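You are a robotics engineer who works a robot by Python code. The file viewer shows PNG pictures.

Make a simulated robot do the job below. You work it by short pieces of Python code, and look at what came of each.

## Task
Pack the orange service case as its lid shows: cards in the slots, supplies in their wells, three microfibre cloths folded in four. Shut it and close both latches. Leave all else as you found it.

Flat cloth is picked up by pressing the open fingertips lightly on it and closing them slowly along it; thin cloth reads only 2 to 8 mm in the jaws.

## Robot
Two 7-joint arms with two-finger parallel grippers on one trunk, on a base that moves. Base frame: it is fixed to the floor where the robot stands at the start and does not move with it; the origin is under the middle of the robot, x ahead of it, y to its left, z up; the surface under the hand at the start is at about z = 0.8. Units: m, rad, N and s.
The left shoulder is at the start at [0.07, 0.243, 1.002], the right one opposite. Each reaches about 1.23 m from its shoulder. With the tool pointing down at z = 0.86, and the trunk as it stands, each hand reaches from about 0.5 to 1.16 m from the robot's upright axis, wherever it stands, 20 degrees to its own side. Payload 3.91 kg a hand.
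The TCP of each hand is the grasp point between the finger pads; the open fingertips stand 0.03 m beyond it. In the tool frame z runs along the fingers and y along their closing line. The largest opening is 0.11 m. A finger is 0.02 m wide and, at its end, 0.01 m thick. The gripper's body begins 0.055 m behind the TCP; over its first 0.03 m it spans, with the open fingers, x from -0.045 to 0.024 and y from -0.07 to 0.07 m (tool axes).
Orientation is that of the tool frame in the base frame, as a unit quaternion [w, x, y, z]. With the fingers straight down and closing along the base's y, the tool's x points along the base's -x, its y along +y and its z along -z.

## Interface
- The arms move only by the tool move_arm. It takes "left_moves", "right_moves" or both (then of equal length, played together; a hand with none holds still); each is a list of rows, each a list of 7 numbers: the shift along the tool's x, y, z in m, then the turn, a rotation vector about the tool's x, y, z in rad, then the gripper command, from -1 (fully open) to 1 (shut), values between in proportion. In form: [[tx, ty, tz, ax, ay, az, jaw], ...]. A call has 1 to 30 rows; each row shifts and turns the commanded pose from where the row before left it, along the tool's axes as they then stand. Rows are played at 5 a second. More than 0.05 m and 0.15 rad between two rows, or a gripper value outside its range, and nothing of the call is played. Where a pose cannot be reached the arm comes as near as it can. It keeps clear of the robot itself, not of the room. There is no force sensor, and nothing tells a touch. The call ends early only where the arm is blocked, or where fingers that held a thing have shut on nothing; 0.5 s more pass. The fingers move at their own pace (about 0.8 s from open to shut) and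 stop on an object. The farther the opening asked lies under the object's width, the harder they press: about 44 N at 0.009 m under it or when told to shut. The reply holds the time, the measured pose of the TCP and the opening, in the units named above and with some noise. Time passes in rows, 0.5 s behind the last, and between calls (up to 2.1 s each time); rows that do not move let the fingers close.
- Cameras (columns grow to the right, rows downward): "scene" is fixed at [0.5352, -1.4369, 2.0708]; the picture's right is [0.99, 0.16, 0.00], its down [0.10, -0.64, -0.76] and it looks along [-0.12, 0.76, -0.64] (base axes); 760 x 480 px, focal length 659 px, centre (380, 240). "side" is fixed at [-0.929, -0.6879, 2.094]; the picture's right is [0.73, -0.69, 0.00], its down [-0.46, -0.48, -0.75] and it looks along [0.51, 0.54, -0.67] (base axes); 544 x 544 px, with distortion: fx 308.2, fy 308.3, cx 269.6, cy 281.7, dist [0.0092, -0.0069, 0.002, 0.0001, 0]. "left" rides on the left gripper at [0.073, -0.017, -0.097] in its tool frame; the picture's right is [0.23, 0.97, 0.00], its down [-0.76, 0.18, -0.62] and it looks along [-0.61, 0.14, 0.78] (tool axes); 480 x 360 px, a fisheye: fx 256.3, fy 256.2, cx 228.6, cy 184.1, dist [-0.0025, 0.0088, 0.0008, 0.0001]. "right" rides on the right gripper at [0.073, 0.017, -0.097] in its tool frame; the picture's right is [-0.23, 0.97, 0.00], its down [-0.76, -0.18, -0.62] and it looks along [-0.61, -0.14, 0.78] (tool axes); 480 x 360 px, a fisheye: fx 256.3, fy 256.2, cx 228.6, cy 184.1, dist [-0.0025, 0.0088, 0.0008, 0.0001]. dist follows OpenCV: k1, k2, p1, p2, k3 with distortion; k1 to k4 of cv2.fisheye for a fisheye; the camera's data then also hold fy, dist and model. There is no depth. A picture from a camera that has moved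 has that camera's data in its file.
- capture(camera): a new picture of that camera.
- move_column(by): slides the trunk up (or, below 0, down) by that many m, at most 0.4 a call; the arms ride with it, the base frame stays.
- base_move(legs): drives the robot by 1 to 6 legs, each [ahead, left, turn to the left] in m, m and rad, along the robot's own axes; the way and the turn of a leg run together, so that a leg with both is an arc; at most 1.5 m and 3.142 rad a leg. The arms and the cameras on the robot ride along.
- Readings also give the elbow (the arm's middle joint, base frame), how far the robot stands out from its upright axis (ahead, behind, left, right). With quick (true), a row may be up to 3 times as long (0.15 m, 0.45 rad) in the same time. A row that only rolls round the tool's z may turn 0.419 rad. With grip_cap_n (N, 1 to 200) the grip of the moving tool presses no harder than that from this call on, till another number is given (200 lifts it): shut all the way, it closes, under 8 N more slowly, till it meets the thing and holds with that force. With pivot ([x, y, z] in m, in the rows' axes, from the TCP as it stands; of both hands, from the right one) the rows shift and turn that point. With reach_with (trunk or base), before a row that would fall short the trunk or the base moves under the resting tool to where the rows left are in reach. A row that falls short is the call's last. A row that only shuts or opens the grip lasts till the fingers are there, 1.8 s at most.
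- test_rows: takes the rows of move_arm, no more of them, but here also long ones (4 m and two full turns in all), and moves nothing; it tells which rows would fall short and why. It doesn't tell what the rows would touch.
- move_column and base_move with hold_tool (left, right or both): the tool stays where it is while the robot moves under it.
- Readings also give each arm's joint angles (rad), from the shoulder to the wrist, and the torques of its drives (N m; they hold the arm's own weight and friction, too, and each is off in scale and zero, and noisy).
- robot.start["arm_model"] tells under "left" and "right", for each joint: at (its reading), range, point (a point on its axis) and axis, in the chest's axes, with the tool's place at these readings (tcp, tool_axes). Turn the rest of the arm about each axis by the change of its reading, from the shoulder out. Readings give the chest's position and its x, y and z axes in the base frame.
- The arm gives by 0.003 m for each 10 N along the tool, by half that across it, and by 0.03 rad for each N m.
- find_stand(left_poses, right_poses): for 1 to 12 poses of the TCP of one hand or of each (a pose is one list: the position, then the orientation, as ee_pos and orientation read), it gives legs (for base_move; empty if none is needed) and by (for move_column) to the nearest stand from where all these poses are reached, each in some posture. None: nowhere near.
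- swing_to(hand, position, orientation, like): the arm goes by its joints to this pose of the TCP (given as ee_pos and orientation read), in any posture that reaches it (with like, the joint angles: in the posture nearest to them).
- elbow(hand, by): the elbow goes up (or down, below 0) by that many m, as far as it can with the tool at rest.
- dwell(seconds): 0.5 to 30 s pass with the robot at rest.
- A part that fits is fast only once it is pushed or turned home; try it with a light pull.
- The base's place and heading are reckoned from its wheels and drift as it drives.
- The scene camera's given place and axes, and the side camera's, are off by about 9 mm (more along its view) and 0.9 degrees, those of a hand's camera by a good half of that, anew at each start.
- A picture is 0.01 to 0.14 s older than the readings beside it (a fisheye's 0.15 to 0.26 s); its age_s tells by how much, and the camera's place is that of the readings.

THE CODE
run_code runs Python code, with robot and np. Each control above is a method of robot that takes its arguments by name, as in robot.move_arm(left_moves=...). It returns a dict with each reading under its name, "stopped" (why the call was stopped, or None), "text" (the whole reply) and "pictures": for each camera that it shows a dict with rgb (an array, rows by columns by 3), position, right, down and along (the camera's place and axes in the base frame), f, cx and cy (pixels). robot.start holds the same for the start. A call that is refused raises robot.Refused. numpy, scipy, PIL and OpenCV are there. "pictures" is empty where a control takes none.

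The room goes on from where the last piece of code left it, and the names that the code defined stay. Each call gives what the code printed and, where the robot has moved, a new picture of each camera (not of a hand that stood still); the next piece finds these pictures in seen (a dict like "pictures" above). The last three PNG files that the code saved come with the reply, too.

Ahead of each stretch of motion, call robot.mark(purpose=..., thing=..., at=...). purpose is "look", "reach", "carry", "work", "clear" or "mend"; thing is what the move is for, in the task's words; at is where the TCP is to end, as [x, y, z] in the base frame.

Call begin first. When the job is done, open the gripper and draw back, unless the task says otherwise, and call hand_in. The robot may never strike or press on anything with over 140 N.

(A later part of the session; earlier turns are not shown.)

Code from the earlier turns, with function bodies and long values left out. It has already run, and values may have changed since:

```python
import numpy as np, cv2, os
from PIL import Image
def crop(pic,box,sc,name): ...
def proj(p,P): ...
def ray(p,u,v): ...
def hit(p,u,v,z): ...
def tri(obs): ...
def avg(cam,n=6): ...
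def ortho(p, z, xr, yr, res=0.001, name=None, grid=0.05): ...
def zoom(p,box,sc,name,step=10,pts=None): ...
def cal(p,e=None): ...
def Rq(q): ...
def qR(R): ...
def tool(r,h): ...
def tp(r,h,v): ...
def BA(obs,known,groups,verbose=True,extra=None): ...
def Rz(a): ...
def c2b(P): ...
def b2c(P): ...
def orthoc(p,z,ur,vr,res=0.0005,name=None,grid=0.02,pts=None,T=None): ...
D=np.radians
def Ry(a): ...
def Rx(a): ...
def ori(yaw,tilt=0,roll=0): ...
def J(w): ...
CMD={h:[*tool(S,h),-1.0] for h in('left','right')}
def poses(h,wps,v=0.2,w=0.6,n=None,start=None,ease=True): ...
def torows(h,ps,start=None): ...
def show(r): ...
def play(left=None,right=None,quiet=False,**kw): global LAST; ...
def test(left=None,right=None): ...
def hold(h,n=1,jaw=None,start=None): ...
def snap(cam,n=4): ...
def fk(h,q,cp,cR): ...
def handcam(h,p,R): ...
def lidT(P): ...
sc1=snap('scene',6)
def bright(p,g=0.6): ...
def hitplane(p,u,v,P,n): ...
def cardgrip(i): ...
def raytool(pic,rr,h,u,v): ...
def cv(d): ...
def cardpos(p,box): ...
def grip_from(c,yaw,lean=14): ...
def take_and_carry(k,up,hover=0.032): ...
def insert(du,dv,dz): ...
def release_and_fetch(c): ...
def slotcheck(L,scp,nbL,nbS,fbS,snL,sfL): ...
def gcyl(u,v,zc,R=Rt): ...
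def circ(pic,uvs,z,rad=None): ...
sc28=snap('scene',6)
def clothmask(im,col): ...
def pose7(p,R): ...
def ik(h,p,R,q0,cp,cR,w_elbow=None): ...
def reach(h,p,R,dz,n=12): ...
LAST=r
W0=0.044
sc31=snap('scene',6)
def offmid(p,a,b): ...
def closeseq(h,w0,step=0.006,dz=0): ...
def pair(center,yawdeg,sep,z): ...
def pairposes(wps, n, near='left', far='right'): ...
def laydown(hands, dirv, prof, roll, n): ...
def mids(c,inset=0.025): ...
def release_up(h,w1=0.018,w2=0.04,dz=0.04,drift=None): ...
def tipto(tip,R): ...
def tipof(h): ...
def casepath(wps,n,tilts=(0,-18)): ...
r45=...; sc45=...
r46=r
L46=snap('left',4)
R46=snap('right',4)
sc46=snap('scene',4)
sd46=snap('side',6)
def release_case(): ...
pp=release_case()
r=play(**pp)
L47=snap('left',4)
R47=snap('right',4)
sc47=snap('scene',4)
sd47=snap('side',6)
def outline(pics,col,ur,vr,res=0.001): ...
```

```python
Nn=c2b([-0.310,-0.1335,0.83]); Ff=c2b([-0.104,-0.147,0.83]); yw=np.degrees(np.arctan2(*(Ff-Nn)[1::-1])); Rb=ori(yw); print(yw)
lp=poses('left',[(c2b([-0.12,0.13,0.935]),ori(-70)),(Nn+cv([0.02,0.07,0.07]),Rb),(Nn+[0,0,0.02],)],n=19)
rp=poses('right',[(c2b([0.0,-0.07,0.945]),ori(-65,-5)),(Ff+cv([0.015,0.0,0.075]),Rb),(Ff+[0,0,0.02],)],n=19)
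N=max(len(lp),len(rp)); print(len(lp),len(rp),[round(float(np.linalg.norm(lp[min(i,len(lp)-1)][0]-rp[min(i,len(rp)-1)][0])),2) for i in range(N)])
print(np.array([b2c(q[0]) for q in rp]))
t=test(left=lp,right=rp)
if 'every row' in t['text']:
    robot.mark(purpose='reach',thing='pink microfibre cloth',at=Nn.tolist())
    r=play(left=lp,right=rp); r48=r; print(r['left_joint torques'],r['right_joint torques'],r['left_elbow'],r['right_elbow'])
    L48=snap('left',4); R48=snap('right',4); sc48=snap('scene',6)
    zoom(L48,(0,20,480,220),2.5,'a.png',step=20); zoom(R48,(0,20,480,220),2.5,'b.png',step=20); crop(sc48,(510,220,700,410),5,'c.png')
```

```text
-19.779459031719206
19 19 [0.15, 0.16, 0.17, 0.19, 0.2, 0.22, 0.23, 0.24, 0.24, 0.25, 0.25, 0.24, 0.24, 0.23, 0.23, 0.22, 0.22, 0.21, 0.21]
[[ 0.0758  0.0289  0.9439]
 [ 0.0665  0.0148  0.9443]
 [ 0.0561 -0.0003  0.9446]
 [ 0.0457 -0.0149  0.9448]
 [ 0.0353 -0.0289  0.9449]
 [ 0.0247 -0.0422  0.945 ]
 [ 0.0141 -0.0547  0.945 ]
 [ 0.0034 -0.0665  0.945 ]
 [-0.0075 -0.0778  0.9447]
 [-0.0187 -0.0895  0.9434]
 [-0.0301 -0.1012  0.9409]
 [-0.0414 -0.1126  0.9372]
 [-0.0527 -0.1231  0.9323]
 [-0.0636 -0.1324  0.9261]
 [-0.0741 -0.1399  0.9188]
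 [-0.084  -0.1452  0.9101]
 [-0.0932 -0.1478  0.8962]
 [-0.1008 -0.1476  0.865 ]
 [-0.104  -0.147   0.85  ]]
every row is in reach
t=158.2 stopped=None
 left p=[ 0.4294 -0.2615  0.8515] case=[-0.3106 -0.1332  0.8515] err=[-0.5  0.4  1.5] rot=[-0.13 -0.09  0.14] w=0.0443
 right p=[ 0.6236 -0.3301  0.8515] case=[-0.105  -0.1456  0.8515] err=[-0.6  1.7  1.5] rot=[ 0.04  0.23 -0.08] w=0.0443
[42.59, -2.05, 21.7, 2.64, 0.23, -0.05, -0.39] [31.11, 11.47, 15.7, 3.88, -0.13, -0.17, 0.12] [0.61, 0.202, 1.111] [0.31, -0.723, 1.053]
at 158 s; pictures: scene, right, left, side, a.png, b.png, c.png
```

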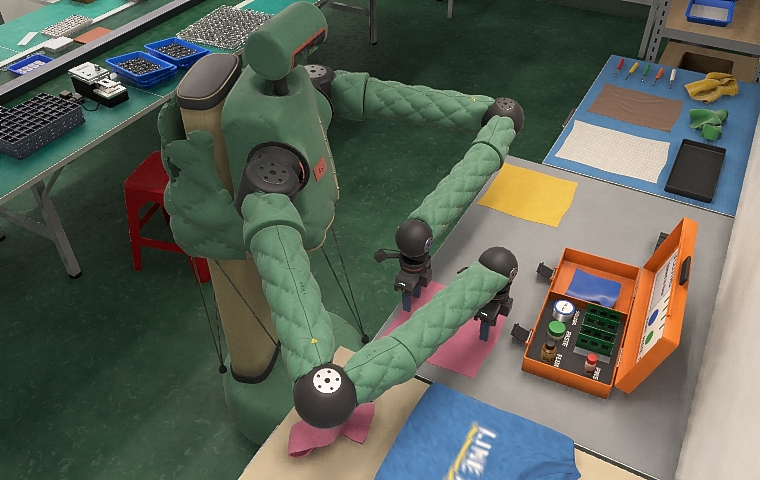

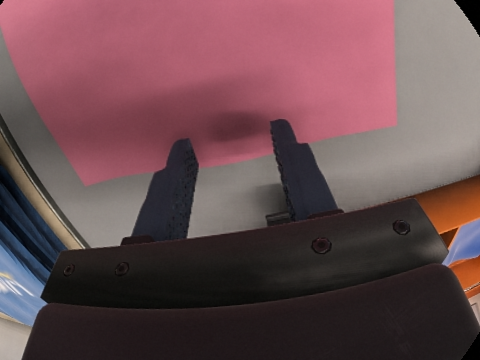

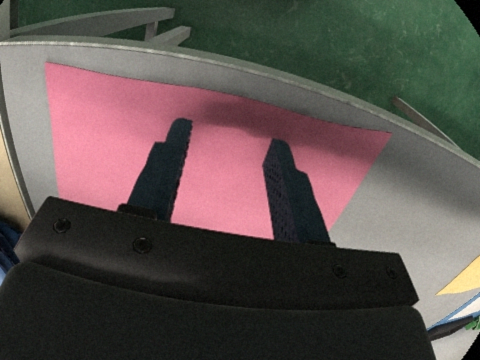

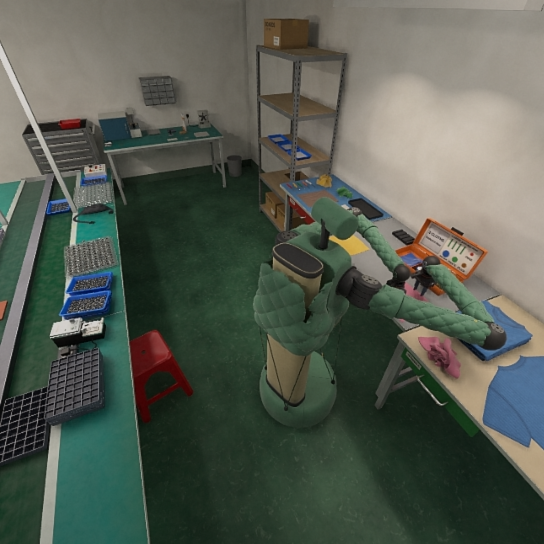

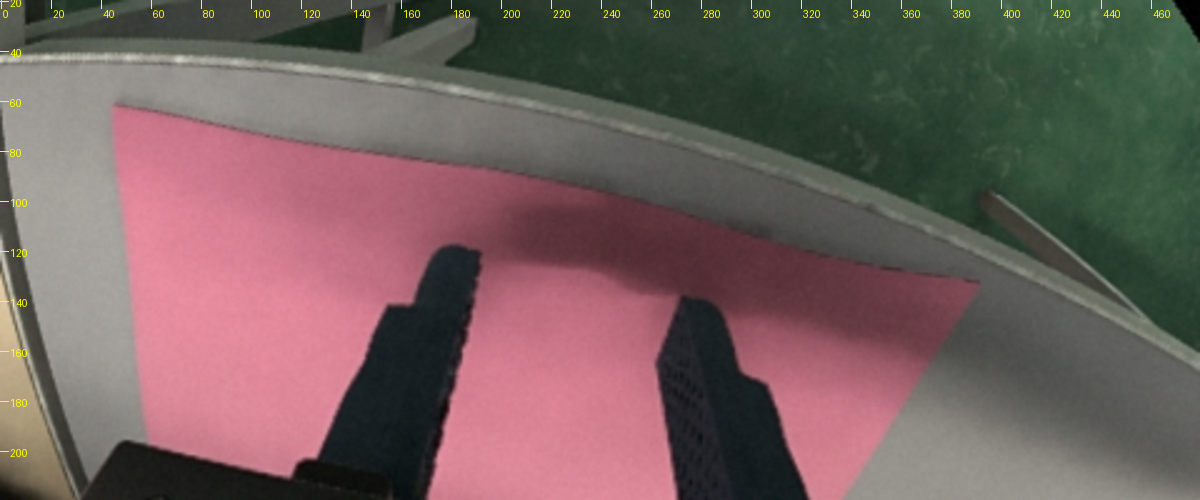

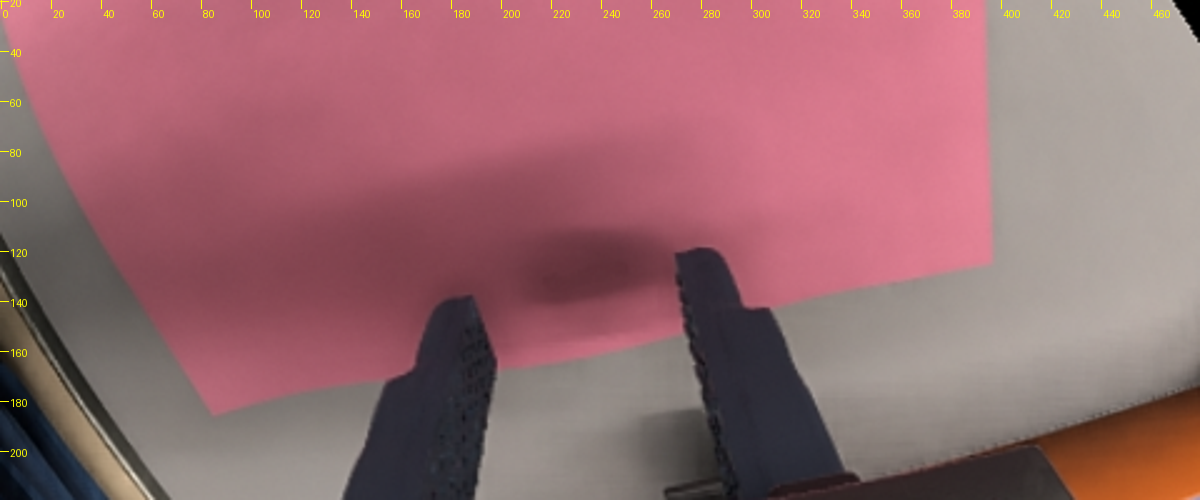

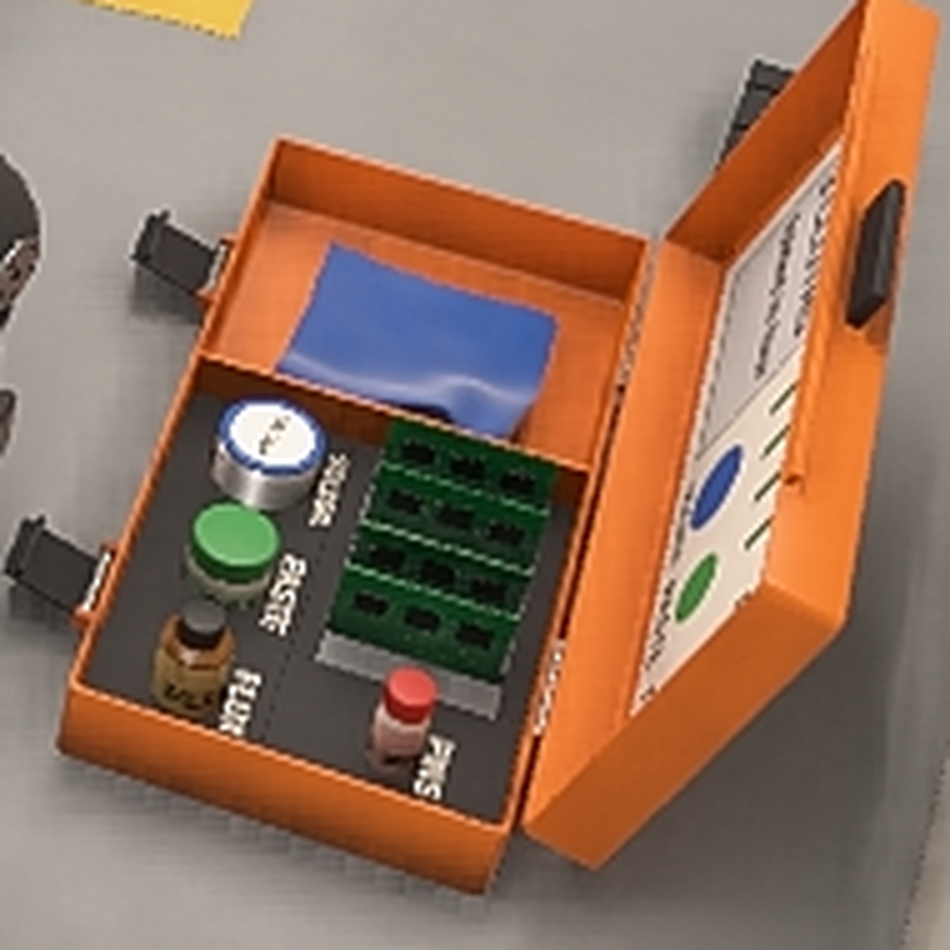

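```python
def pinch_first(rr,Lp,Rp,FL,FR,NR,NL,Rb,name,offs=0.0065):
    cs=[b2c(hit(cal(Rp),*FL,0.8005)),b2c(hit(cal(Rp),*FR,0.8005)),b2c(hit(cal(Lp),*NR,0.8005)),b2c(hit(cal(Lp),*NL,0.8005))]
    dl=offmid(rr['left_ee_pos'],cs[3],cs[2])+offs; dr=offmid(rr['right_ee_pos'],cs[0],cs[1])+offs; print(np.array(cs),dl,dr)
    assert max(abs(dl),abs(dr))<0.01
    A=CMD['left'][0]+dl*Rb[:,1]; B=CMD['right'][0]+dr*Rb[:,1]; A[2]=0.8277; B[2]=0.8272
    robot.mark(purpose='reach',thing=name,at=A.tolist())
    r=play(left=poses('left',[(A,)],n=4),right=poses('right',[(B,)],n=4)); print(r['left_joint torques'],r['right_joint torques'])
    robot.mark(purpose='work',thing=name+' (first fold)',at=A.tolist())
    return play(left=closeseq('left',W0),right=closeseq('right',W0),grip_cap_n=30)
r=pinch_first(r48,L48,R48,(396.3,124.5),(84.5,185.3),(45,61),(391.5,132.3),Rb,'pink microfibre cloth')
r49=r; L49=snap('left',4); R49=snap('right',4)
```

```text
[[-0.0798 -0.0287  0.8005]
 [-0.0941 -0.2752  0.8005]
 [-0.3474 -0.2635  0.8005]
 [-0.3328 -0.0154  0.8005]] -0.0014261527183264374 0.0011698697626739514
t=159.3 stopped=None
 left p=[ 0.4286 -0.2626  0.8315] case=[-0.311  -0.1345  0.8315] err=[-0.8  0.6  3.8] rot=[-0.04 -0.23  0.14] w=0.0443
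 right p=[ 0.6242 -0.3295  0.8312] case=[-0.1046 -0.1448  0.8312] err=[-0.3  1.2  4. ] rot=[-0.13 -0.09  0.03] w=0.0443
[38.87, -3.17, 18.52, 4.84, 0.34, 0.31, -0.17] [27.32, 11.24, 11.93, 4.03, 0.22, -0.3, 0.11]
t=162.8 stopped=None
 left p=[ 0.4289 -0.2636  0.8316] case=[-0.3105 -0.1354  0.8316] err=[-0.5 -0.4  3.9] rot=[ 0.13  0.09 -0.08] w=0.0025
 right p=[ 0.6244 -0.3291  0.8313] case=[-0.1045 -0.1444  0.8313] err=[-0.1  1.6  4.1] rot=[-0.06 -0.34  0.14] w=0.0025
at 163 s; pictures: scene, right, left, side
```

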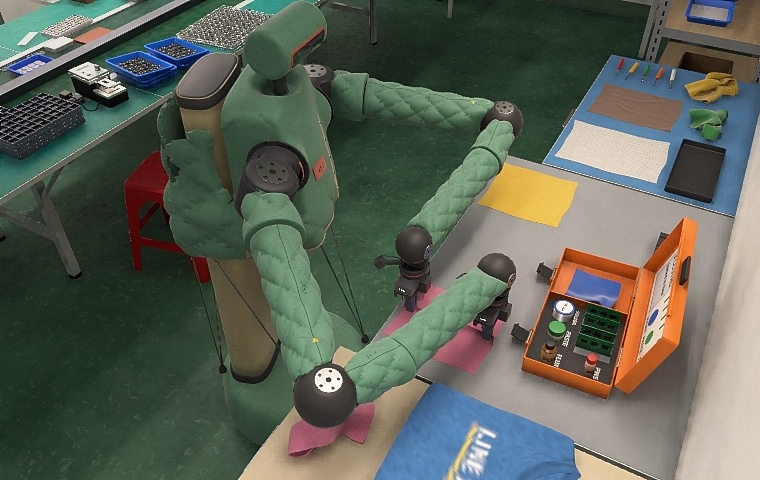

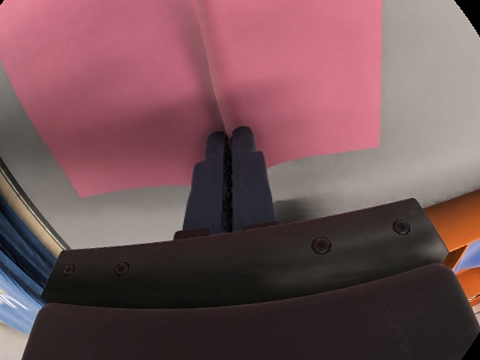

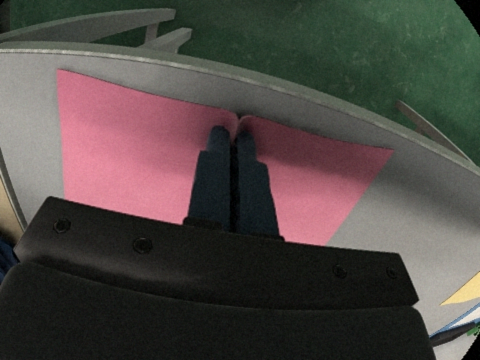

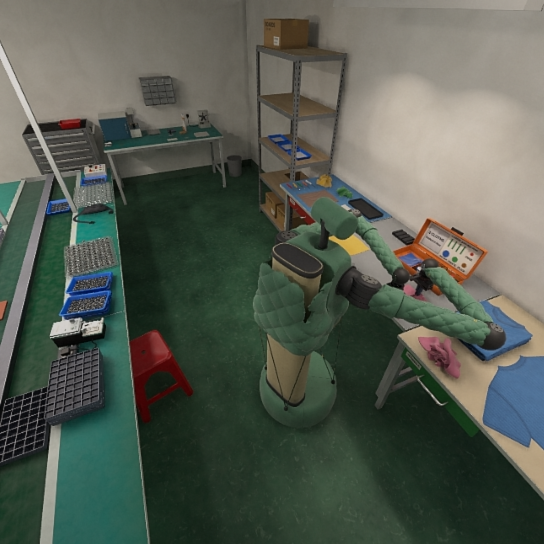

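```python
cen=(CMD['left'][0]+CMD['right'][0])/2
c1=c2b([-0.187,0.15,0])
pp=pairposes([(cen+cv([0.002,0.003,0]),yw,0.89),(cen+cv([0.008,0.06,0]),yw,0.958),(c2b([-0.19,0.06,0]),-19.4,0.965),(c1,-19.4,0.962)],n=17)
t=test(**pp)
if 'every row' in t['text']:
    robot.mark(purpose='work',thing='pink microfibre cloth (first fold)',at=pp['left'][-1][0].tolist())
    r=play(**pp)
    r50=r; L50=snap('left',4); R50=snap('right',4); sc50=snap('scene',4)
    crop(sc50,(420,160,600,320),5,'a.png'); zoom(L50,(180,20,300,160),5,'b.png')
```

```text
every row is in reach
t=167.3 stopped=None
 left p=[0.5285 0.0112 0.9638] case=[-0.2906  0.1562  0.9638] err=[-0.5  0.3  1.8] rot=[0.13 0.09 0.03] w=0.0025
 right p=[ 0.7231 -0.0556  0.9639] case=[-0.0852  0.1458  0.9639] err=[-0.7  2.1  1.9] rot=[ 0.07 -0.25 -0.08] w=0.0025
at 168 s; pictures: scene, right, left, side, a.png, b.png
```

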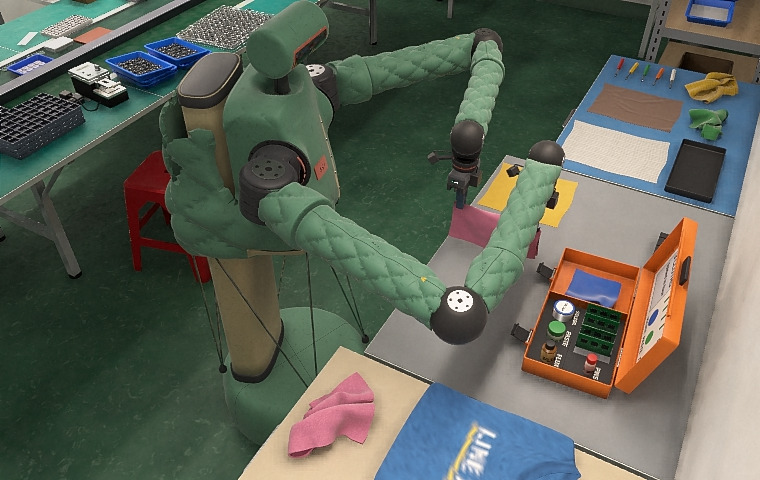

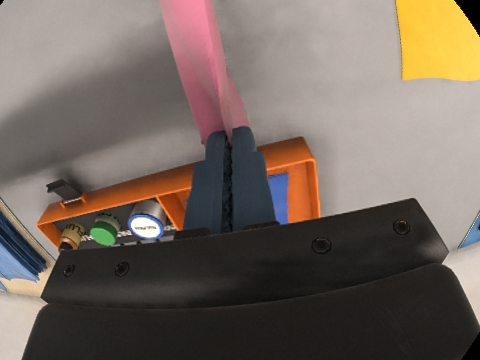

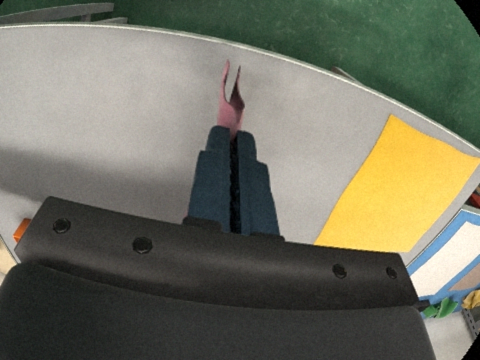

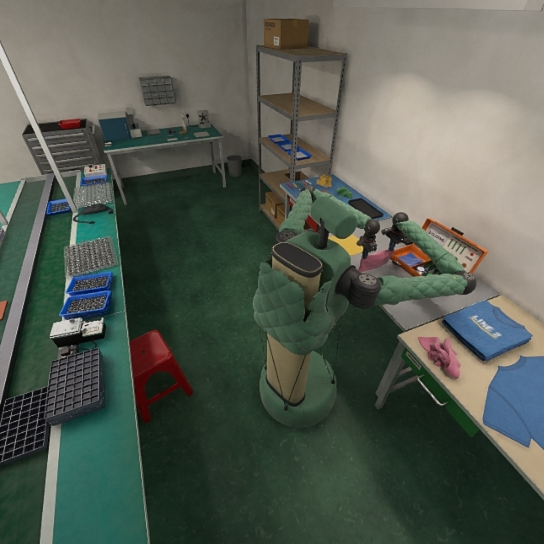

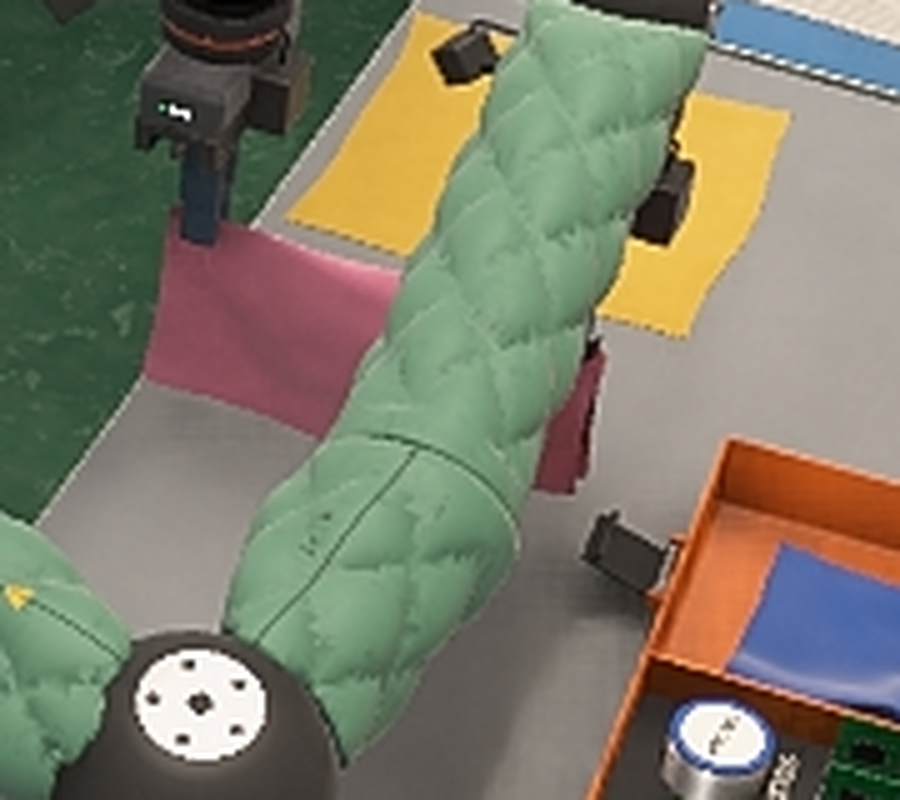

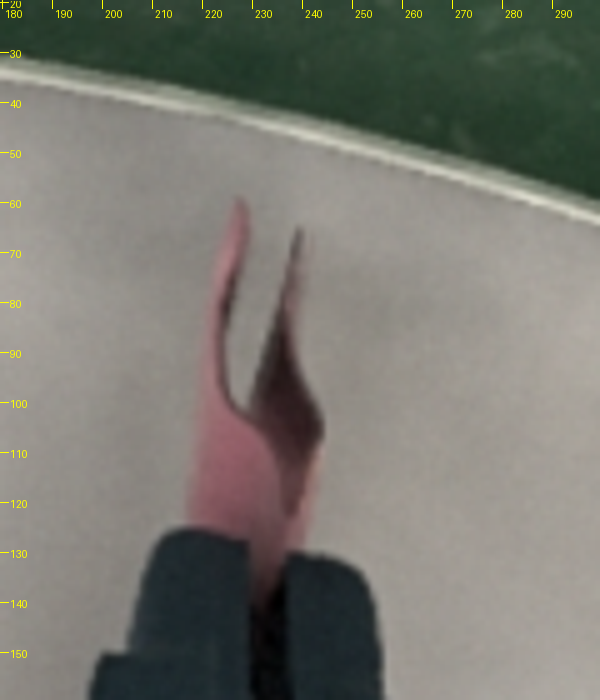

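```python
def lay_and_turn(name):
    dirv=-Rz(D(-19.4))[:,1]
    pp=laydown(['left','right'],dirv,[(0.012,0.911),(0.052,0.887),(0.142,0.809)],20,14)
    endc=b2c(np.mean([pp[h][-1][0]+0.03*pp[h][-1][1][:,2] for h in pp],0)); print('tip end',endc)
    robot.mark(purpose='work',thing=name+' (first fold)',at=pp['left'][-1][0].tolist())
    r=play(**pp)
    lp=release_up('left',drift=dirv*0.008); rp=release_up('right',drift=dirv*0.008)
    RL=ori(-108,0); RR_=ori(-107,-20)
    a=tipto(c2b([endc[0]+0.003,endc[1]+0.122,0.824]),RL); b=tipto(c2b([endc[0]+0.003,endc[1]-0.001,0.827]),RR_)
    lp2=poses('left',[(c2b([endc[0]-0.095,endc[1]+0.05,0.885]),ori(-45)),(c2b([endc[0]-0.045,endc[1]+0.125,0.88]),ori(-82),J(0.04)),(a,RL)],start=lp[-1],n=14)
    rp2=poses('right',[(c2b([endc[0]+0.08,endc[1]-0.035,0.885]),ori(-45,-8)),(c2b([endc[0]+0.035,endc[1]-0.035,0.88]),ori(-82,-17),J(W0)),(b,RR_)],start=rp[-1],n=14)
    print(len(lp2),len(rp2)); t=test(left=lp+lp2,right=rp+rp2)
    if 'every row' in t['text']:
        robot.mark(purpose='clear',thing=name,at=lp[-1][0].tolist())
        r=play(left=lp,right=rp,quiet=True)
        robot.mark(purpose='reach',thing=name,at=[*a[:2],0.83])
        r=play(left=lp2+[lp2[-1]],right=rp2)
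    return r,endc
r,endc=lay_and_turn('pink microfibre cloth')
r51=r; L51=snap('left',6); R51=snap('right',6); sc51=snap('scene',4)
def footprint(rr,h,w):
    p,R=tool(rr,h); return [b2c(p+R@np.array([s,t,0.03])) for s in(-0.01,0.01) for t in(-w/2-0.009,-w/2,w/2,w/2+0.009)]
orthoc(bright(L51,1.0),0.8015,(-0.34,-0.05),(0.04,0.16),0.0003,'a.png',grid=0.01,pts=footprint(r51,'left',0.04))
orthoc(R51,0.803,(-0.34,-0.05),(-0.03,0.14),0.0003,'b.png',grid=0.01,pts=footprint(r51,'right',W0))
crop(sc51,(420,200,560,320),6,'c.png')
```

```text
tip end [-0.1953  0.0082  0.809 ]
t=171.9 stopped=None
 left p=[ 0.4789 -0.1323  0.8395] case=[-0.2987  0.0046  0.8395] err=[0.5 0.4 2.3] rot=[ 0.12 -0.23 -0.05] w=0.0022
 right p=[ 0.6725 -0.2005  0.8396] case=[-0.0938 -0.0075  0.8396] err=[-0.7  0.8  2.4] rot=[0.29 0.09 0.01] w=0.0025
14 14
every row is in reach
t=177.0 stopped=None
 left p=[ 0.6158 -0.0405  0.8553] case=[-0.1925  0.1306  0.8553] err=[0.  0.4 1.3] rot=[ 0.07 -0.09 -0.02] w=0.0403
 right p=[ 0.5777 -0.1682  0.8572] case=[-0.1938 -0.0026  0.8572] err=[-1.1  0.7  2. ] rot=[ 0.16 -0.01 -0.29] w=0.0436
at 177 s; pictures: scene, right, left, side, a.png, b.png, c.png
```

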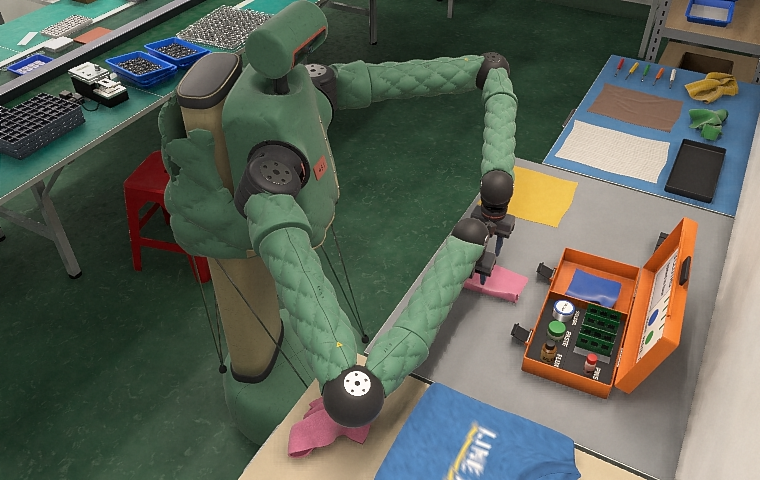

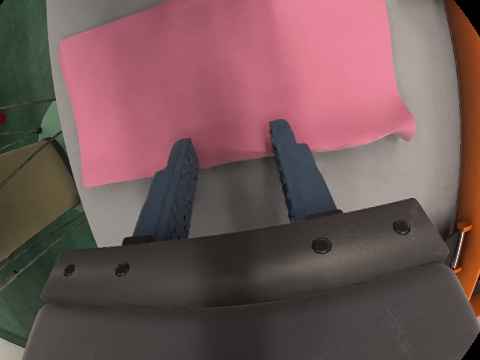

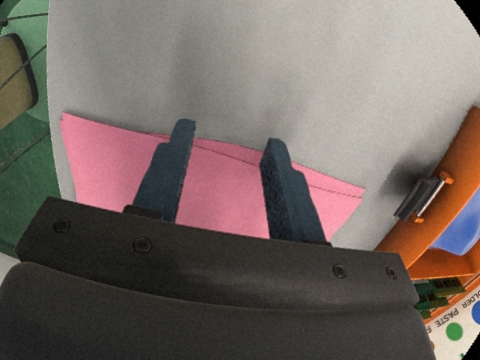

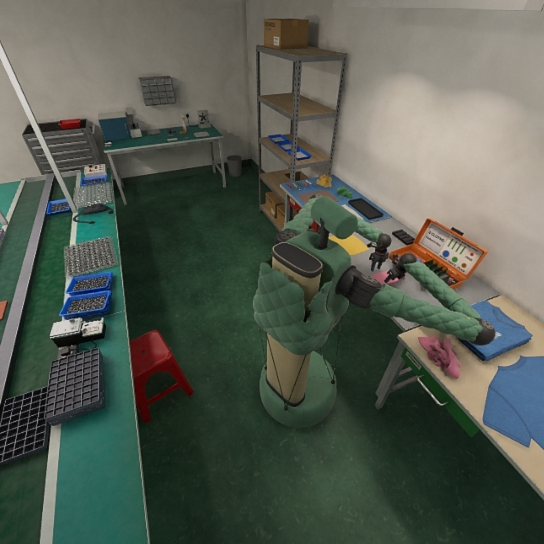

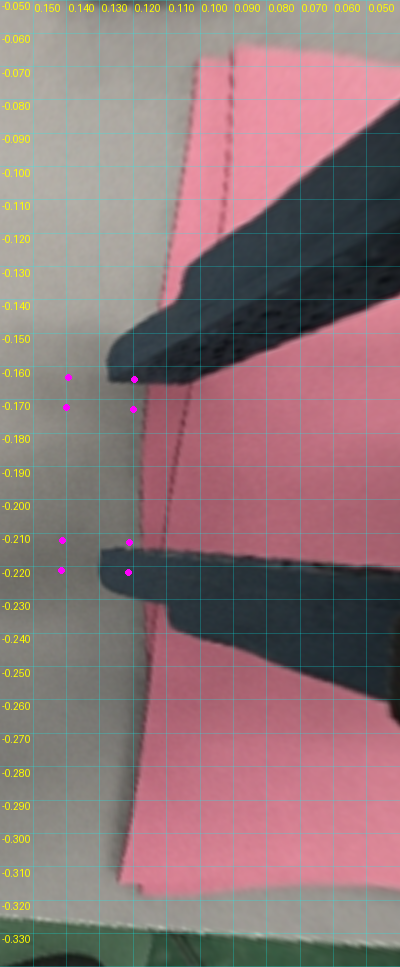

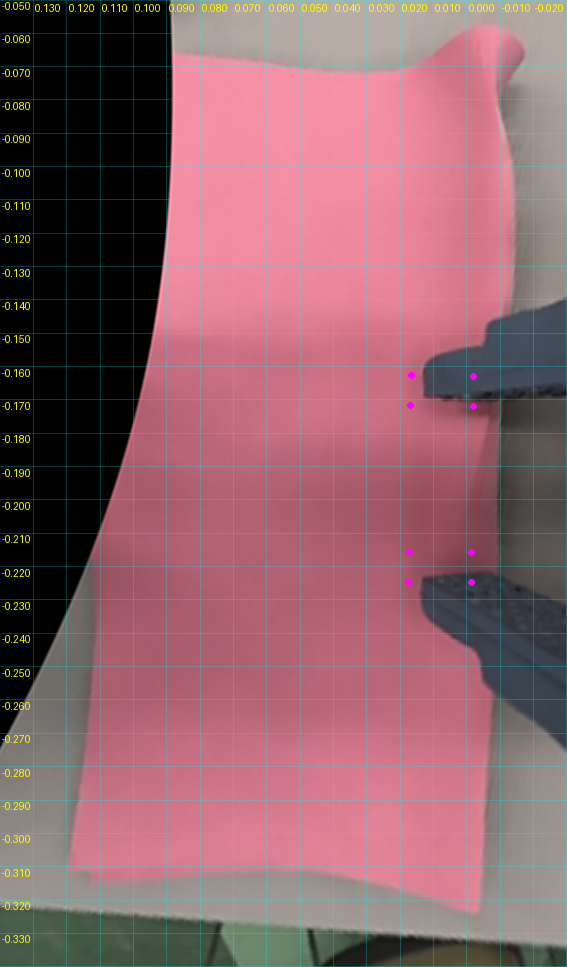

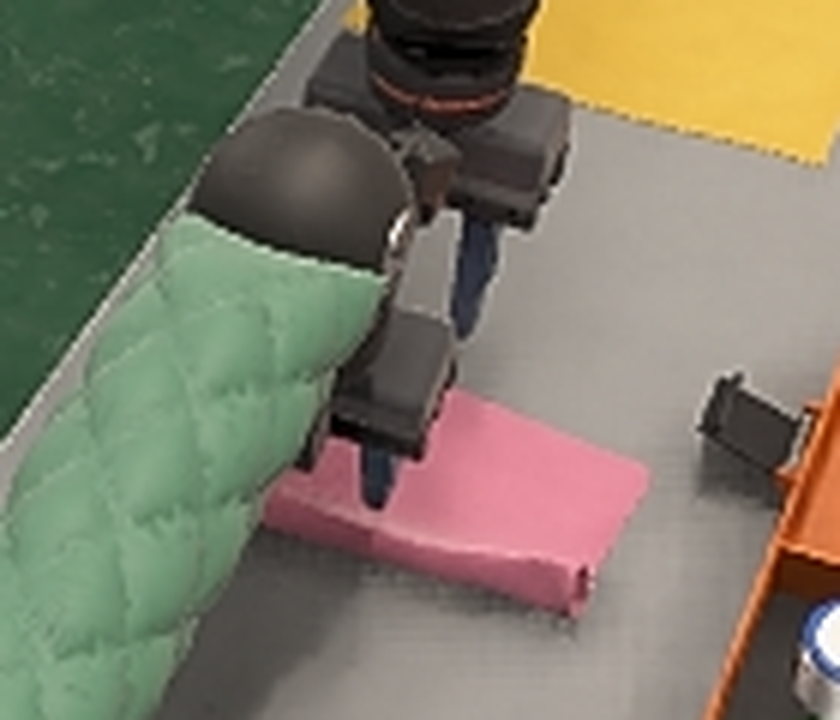

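```python
Lp=snap('left'); Rp=snap('right'); Sp=snap('scene')
Image.fromarray(Sp['rgb']).resize((1520,960),Image.BICUBIC).save('s.png')
fp=footprint(LAST,'left',0.04)
orthoc(Lp,0.802,(-0.28,-0.10),(0.04,0.19),res=0.0002,name='lo.png',grid=0.01,pts=fp)
Image.fromarray(np.hstack([Lp['rgb'],Rp['rgb']])).resize((1920,720),Image.BICUBIC).save('lr.png')
print(np.array(fp).round(4))
```

```text
[[-0.2218  0.1216  0.8254]
 [-0.2128  0.1213  0.8253]
 [-0.1728  0.1199  0.8253]
 [-0.1639  0.1196  0.8253]
 [-0.2211  0.1416  0.8253]
 [-0.2121  0.1413  0.8253]
 [-0.1722  0.1399  0.8253]
 [-0.1632  0.1396  0.8252]]
at 177 s; pictures: s.png, lo.png, lr.png
```

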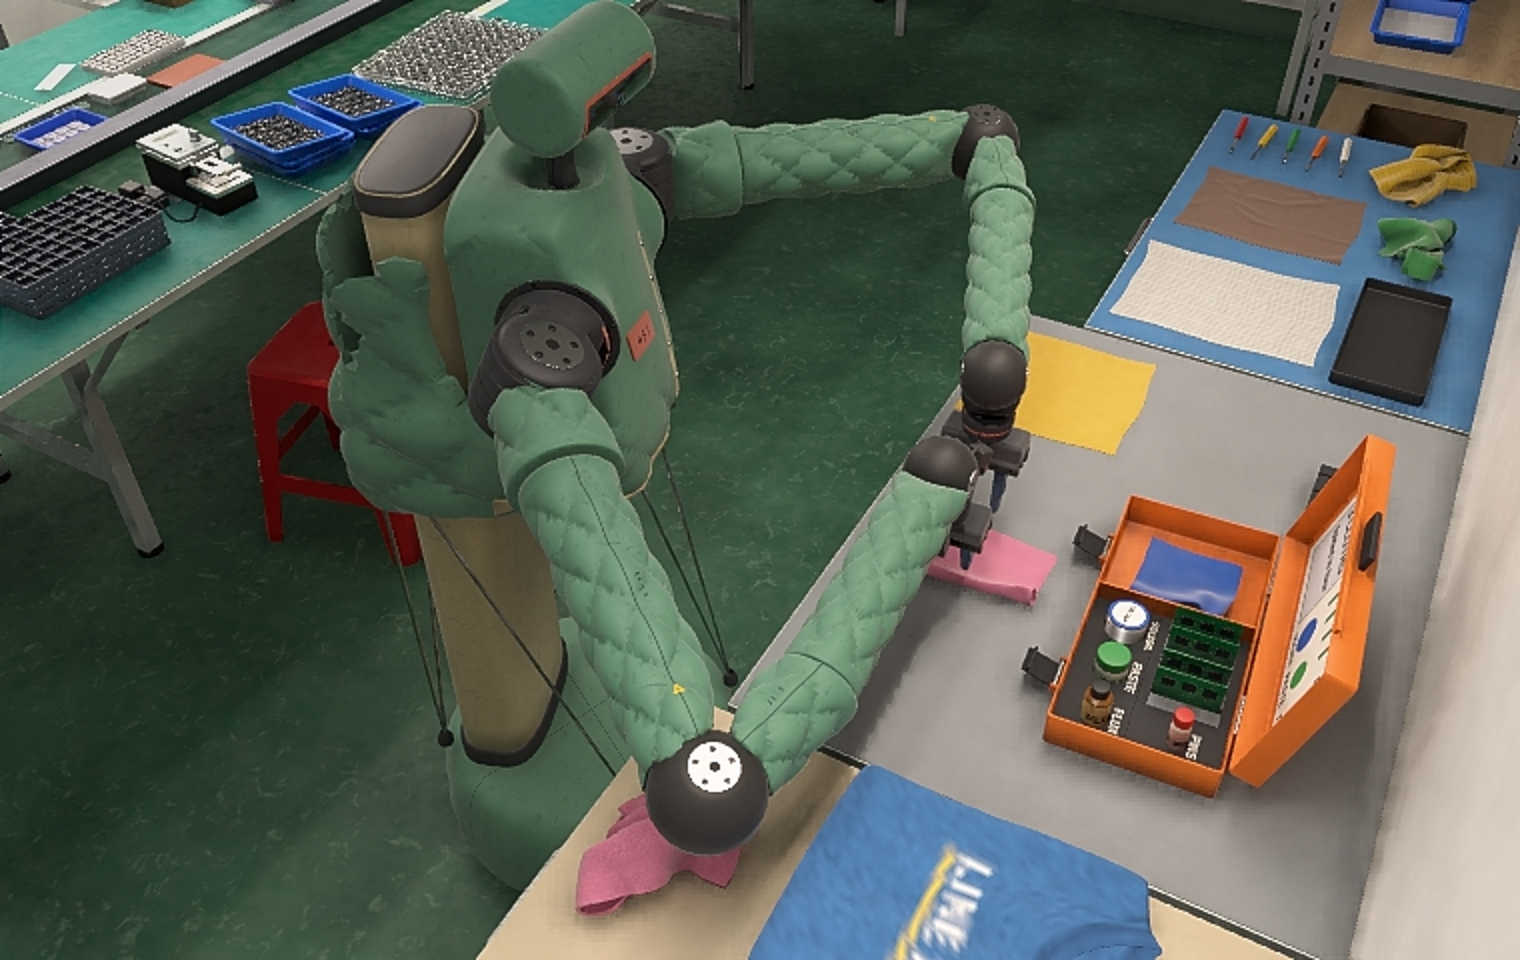

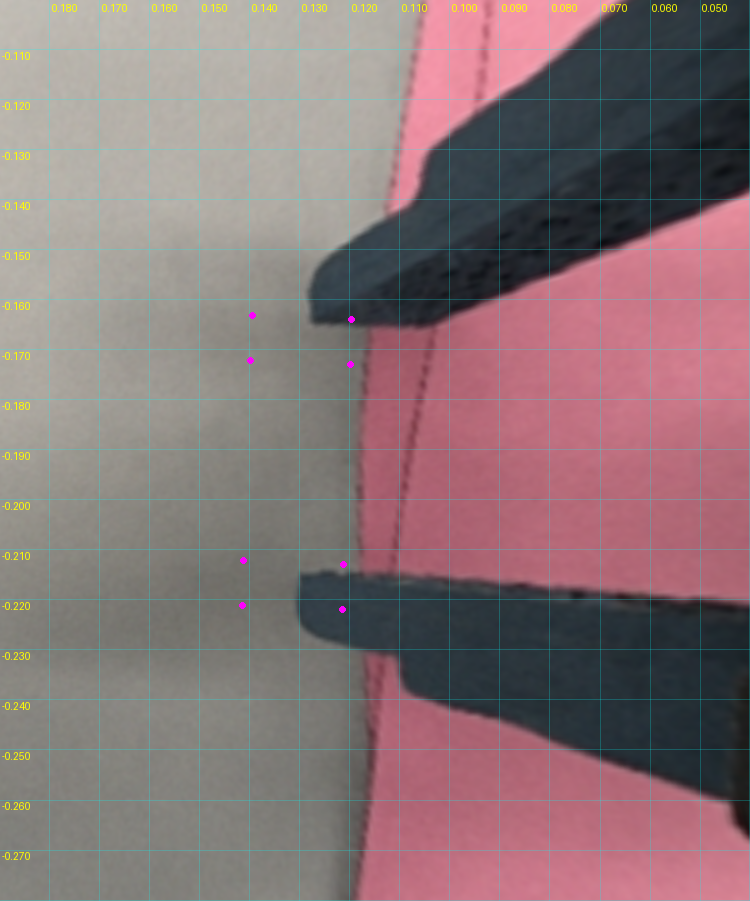

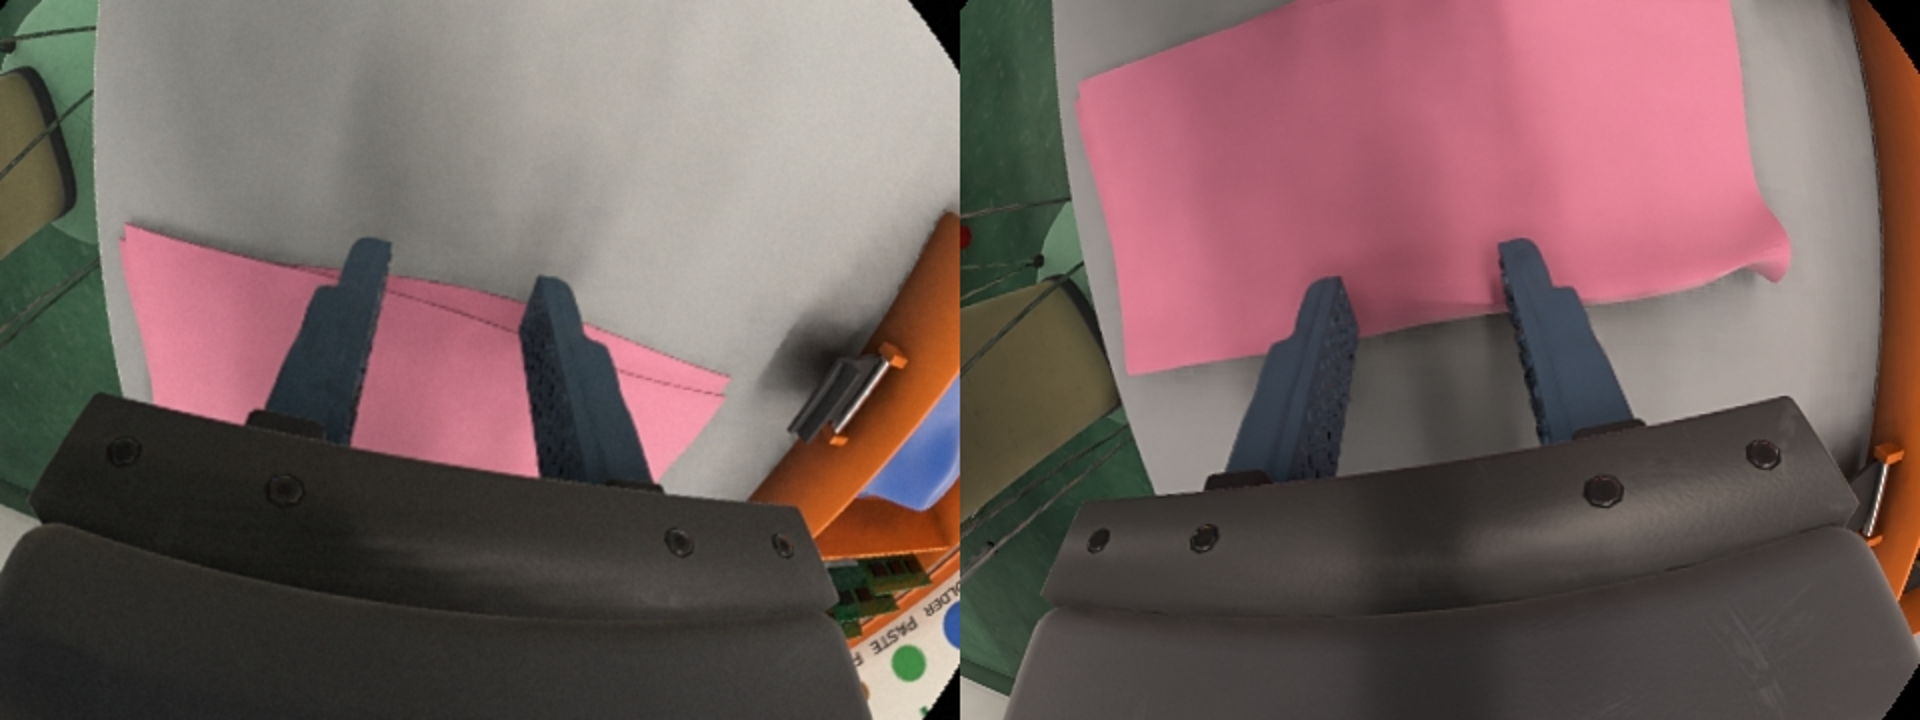

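```python
RL=ori(-112,0); RR_=ori(-107,-20)
a=tipto(c2b([-0.1895,0.1195,0.7978]),RL); a1=tipto(c2b([-0.1897,0.1198,0.808]),RL)
b=tipto(c2b([-0.190,0.007,0.8003]),RR_); b1=tipto(c2b([-0.190,0.007,0.810]),RR_)
lp=poses('left',[(a1,RL,J(0.036)),(a,RL,J(0.036))],n=6); rp=poses('right',[(b1,RR_),(b,RR_)],n=6)
robot.mark(purpose='reach',thing='pink microfibre cloth',at=a.tolist())
r=play(left=lp,right=rp)
Lp=snap('left'); Rp=snap('right')
fp=footprint(r,'left',0.036); print(np.array(fp).round(4))
orthoc(Lp,0.802,(-0.28,-0.10),(0.04,0.19),res=0.0002,name='lo.png',grid=0.01,pts=fp)
Image.fromarray(np.hstack([Lp['rgb'],Rp['rgb']])).resize((1920,720),Image.BICUBIC).save('lr.png')
```

```text
t=178.8 stopped=None
 left p=[ 0.6159 -0.0513  0.8314] case=[-0.1894  0.1203  0.8314] err=[0.3 0.7 3.6] rot=[-0.22  0.13  0.17] w=0.0346
 right p=[ 0.5808 -0.1687  0.833 ] case=[-0.1907 -0.0022  0.833 ] err=[-0.2  1.1  4.5] rot=[ 0.13  0.26 -0.37] w=0.0436
[[-0.2172  0.1133  0.8013]
 [-0.2082  0.1123  0.8013]
 [-0.1724  0.1085  0.8014]
 [-0.1635  0.1075  0.8015]
 [-0.215   0.1332  0.8013]
 [-0.2061  0.1322  0.8014]
 [-0.1703  0.1284  0.8015]
 [-0.1613  0.1274  0.8015]]
at 179 s; pictures: scene, right, left, side, lo.png, lr.png
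```

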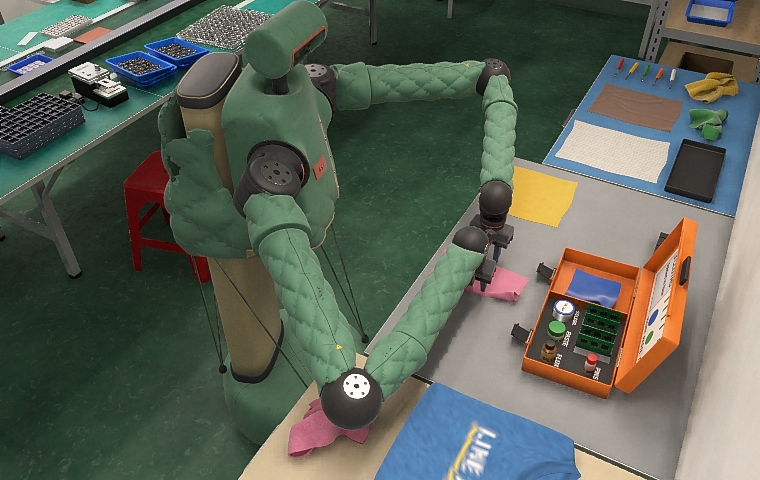

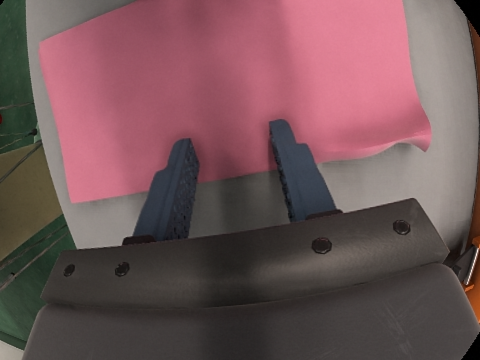

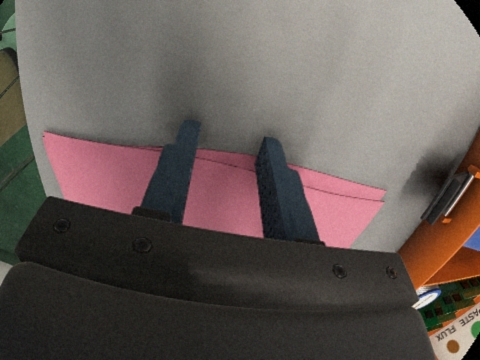

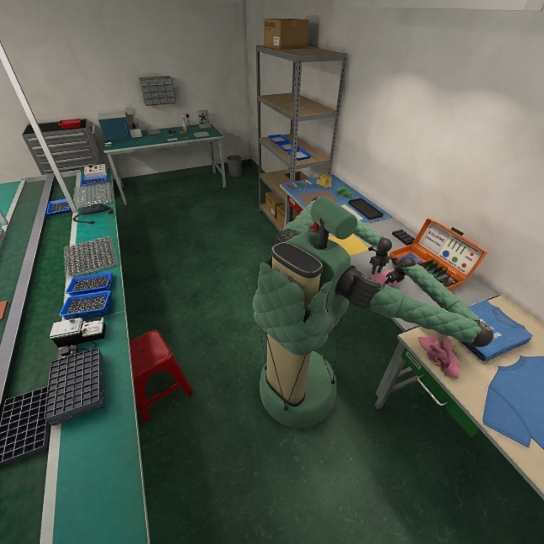

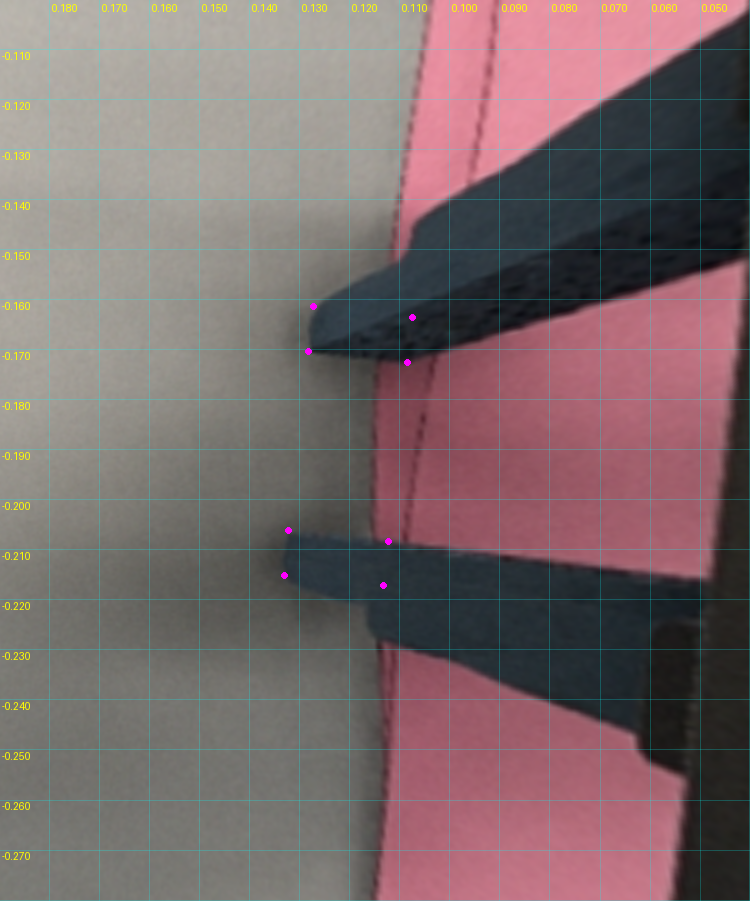

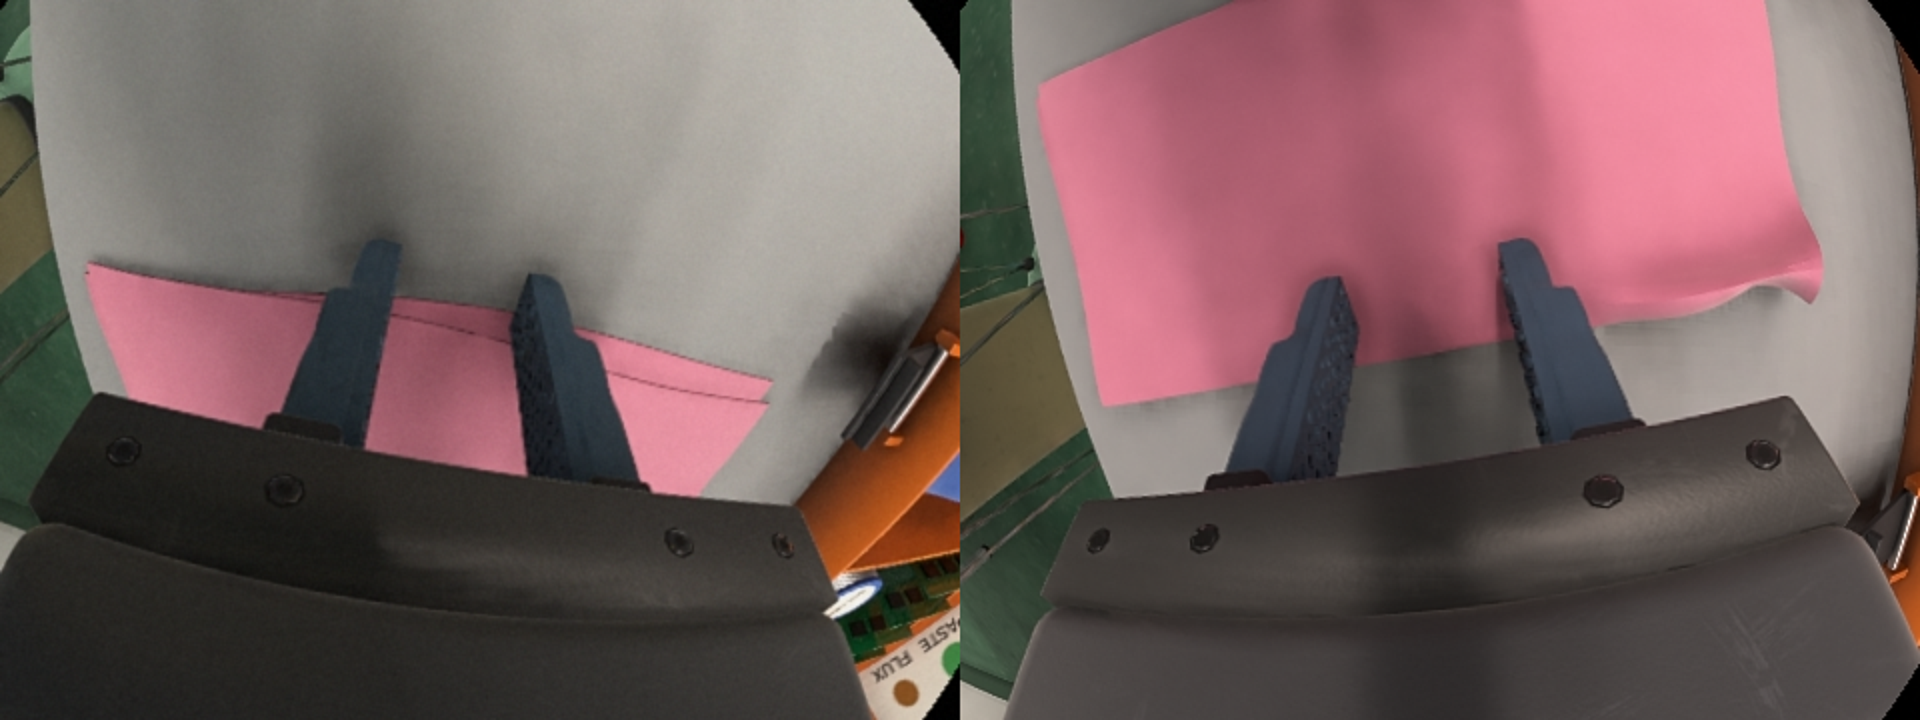

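```python
robot.mark(purpose='work',thing='pink microfibre cloth (second fold)',at=CMD['left'][0].tolist())
lp=closeseq('left',0.036,step=0.0048); rp=closeseq('right',W0); print(len(lp),len(rp))
r=play(left=lp,right=rp,grip_cap_n=30)
Lp=snap('left'); Rp=snap('right')
orthoc(Lp,0.802,(-0.33,-0.05),(0.0,0.19),res=0.0003,name='lo.png',grid=0.01)
Image.fromarray(np.hstack([Lp['rgb'],Rp['rgb']])).resize((1920,720),Image.BICUBIC).save('lr.png')
```

```text
8 8
t=182.4 stopped=None
 left p=[ 0.6158 -0.0518  0.8313] case=[-0.1893  0.1198  0.8313] err=[0.2 0.2 3.5] rot=[-0.06 -0.32 -0.08] w=0.0022
 right p=[ 0.5801 -0.1694  0.8328] case=[-0.1912 -0.0031  0.8328] err=[-0.9  0.4  4.3] rot=[-0.13  0.37 -0.25] w=0.0022
at 182 s; pictures: scene, right, left, side, lo.png, lr.png
```

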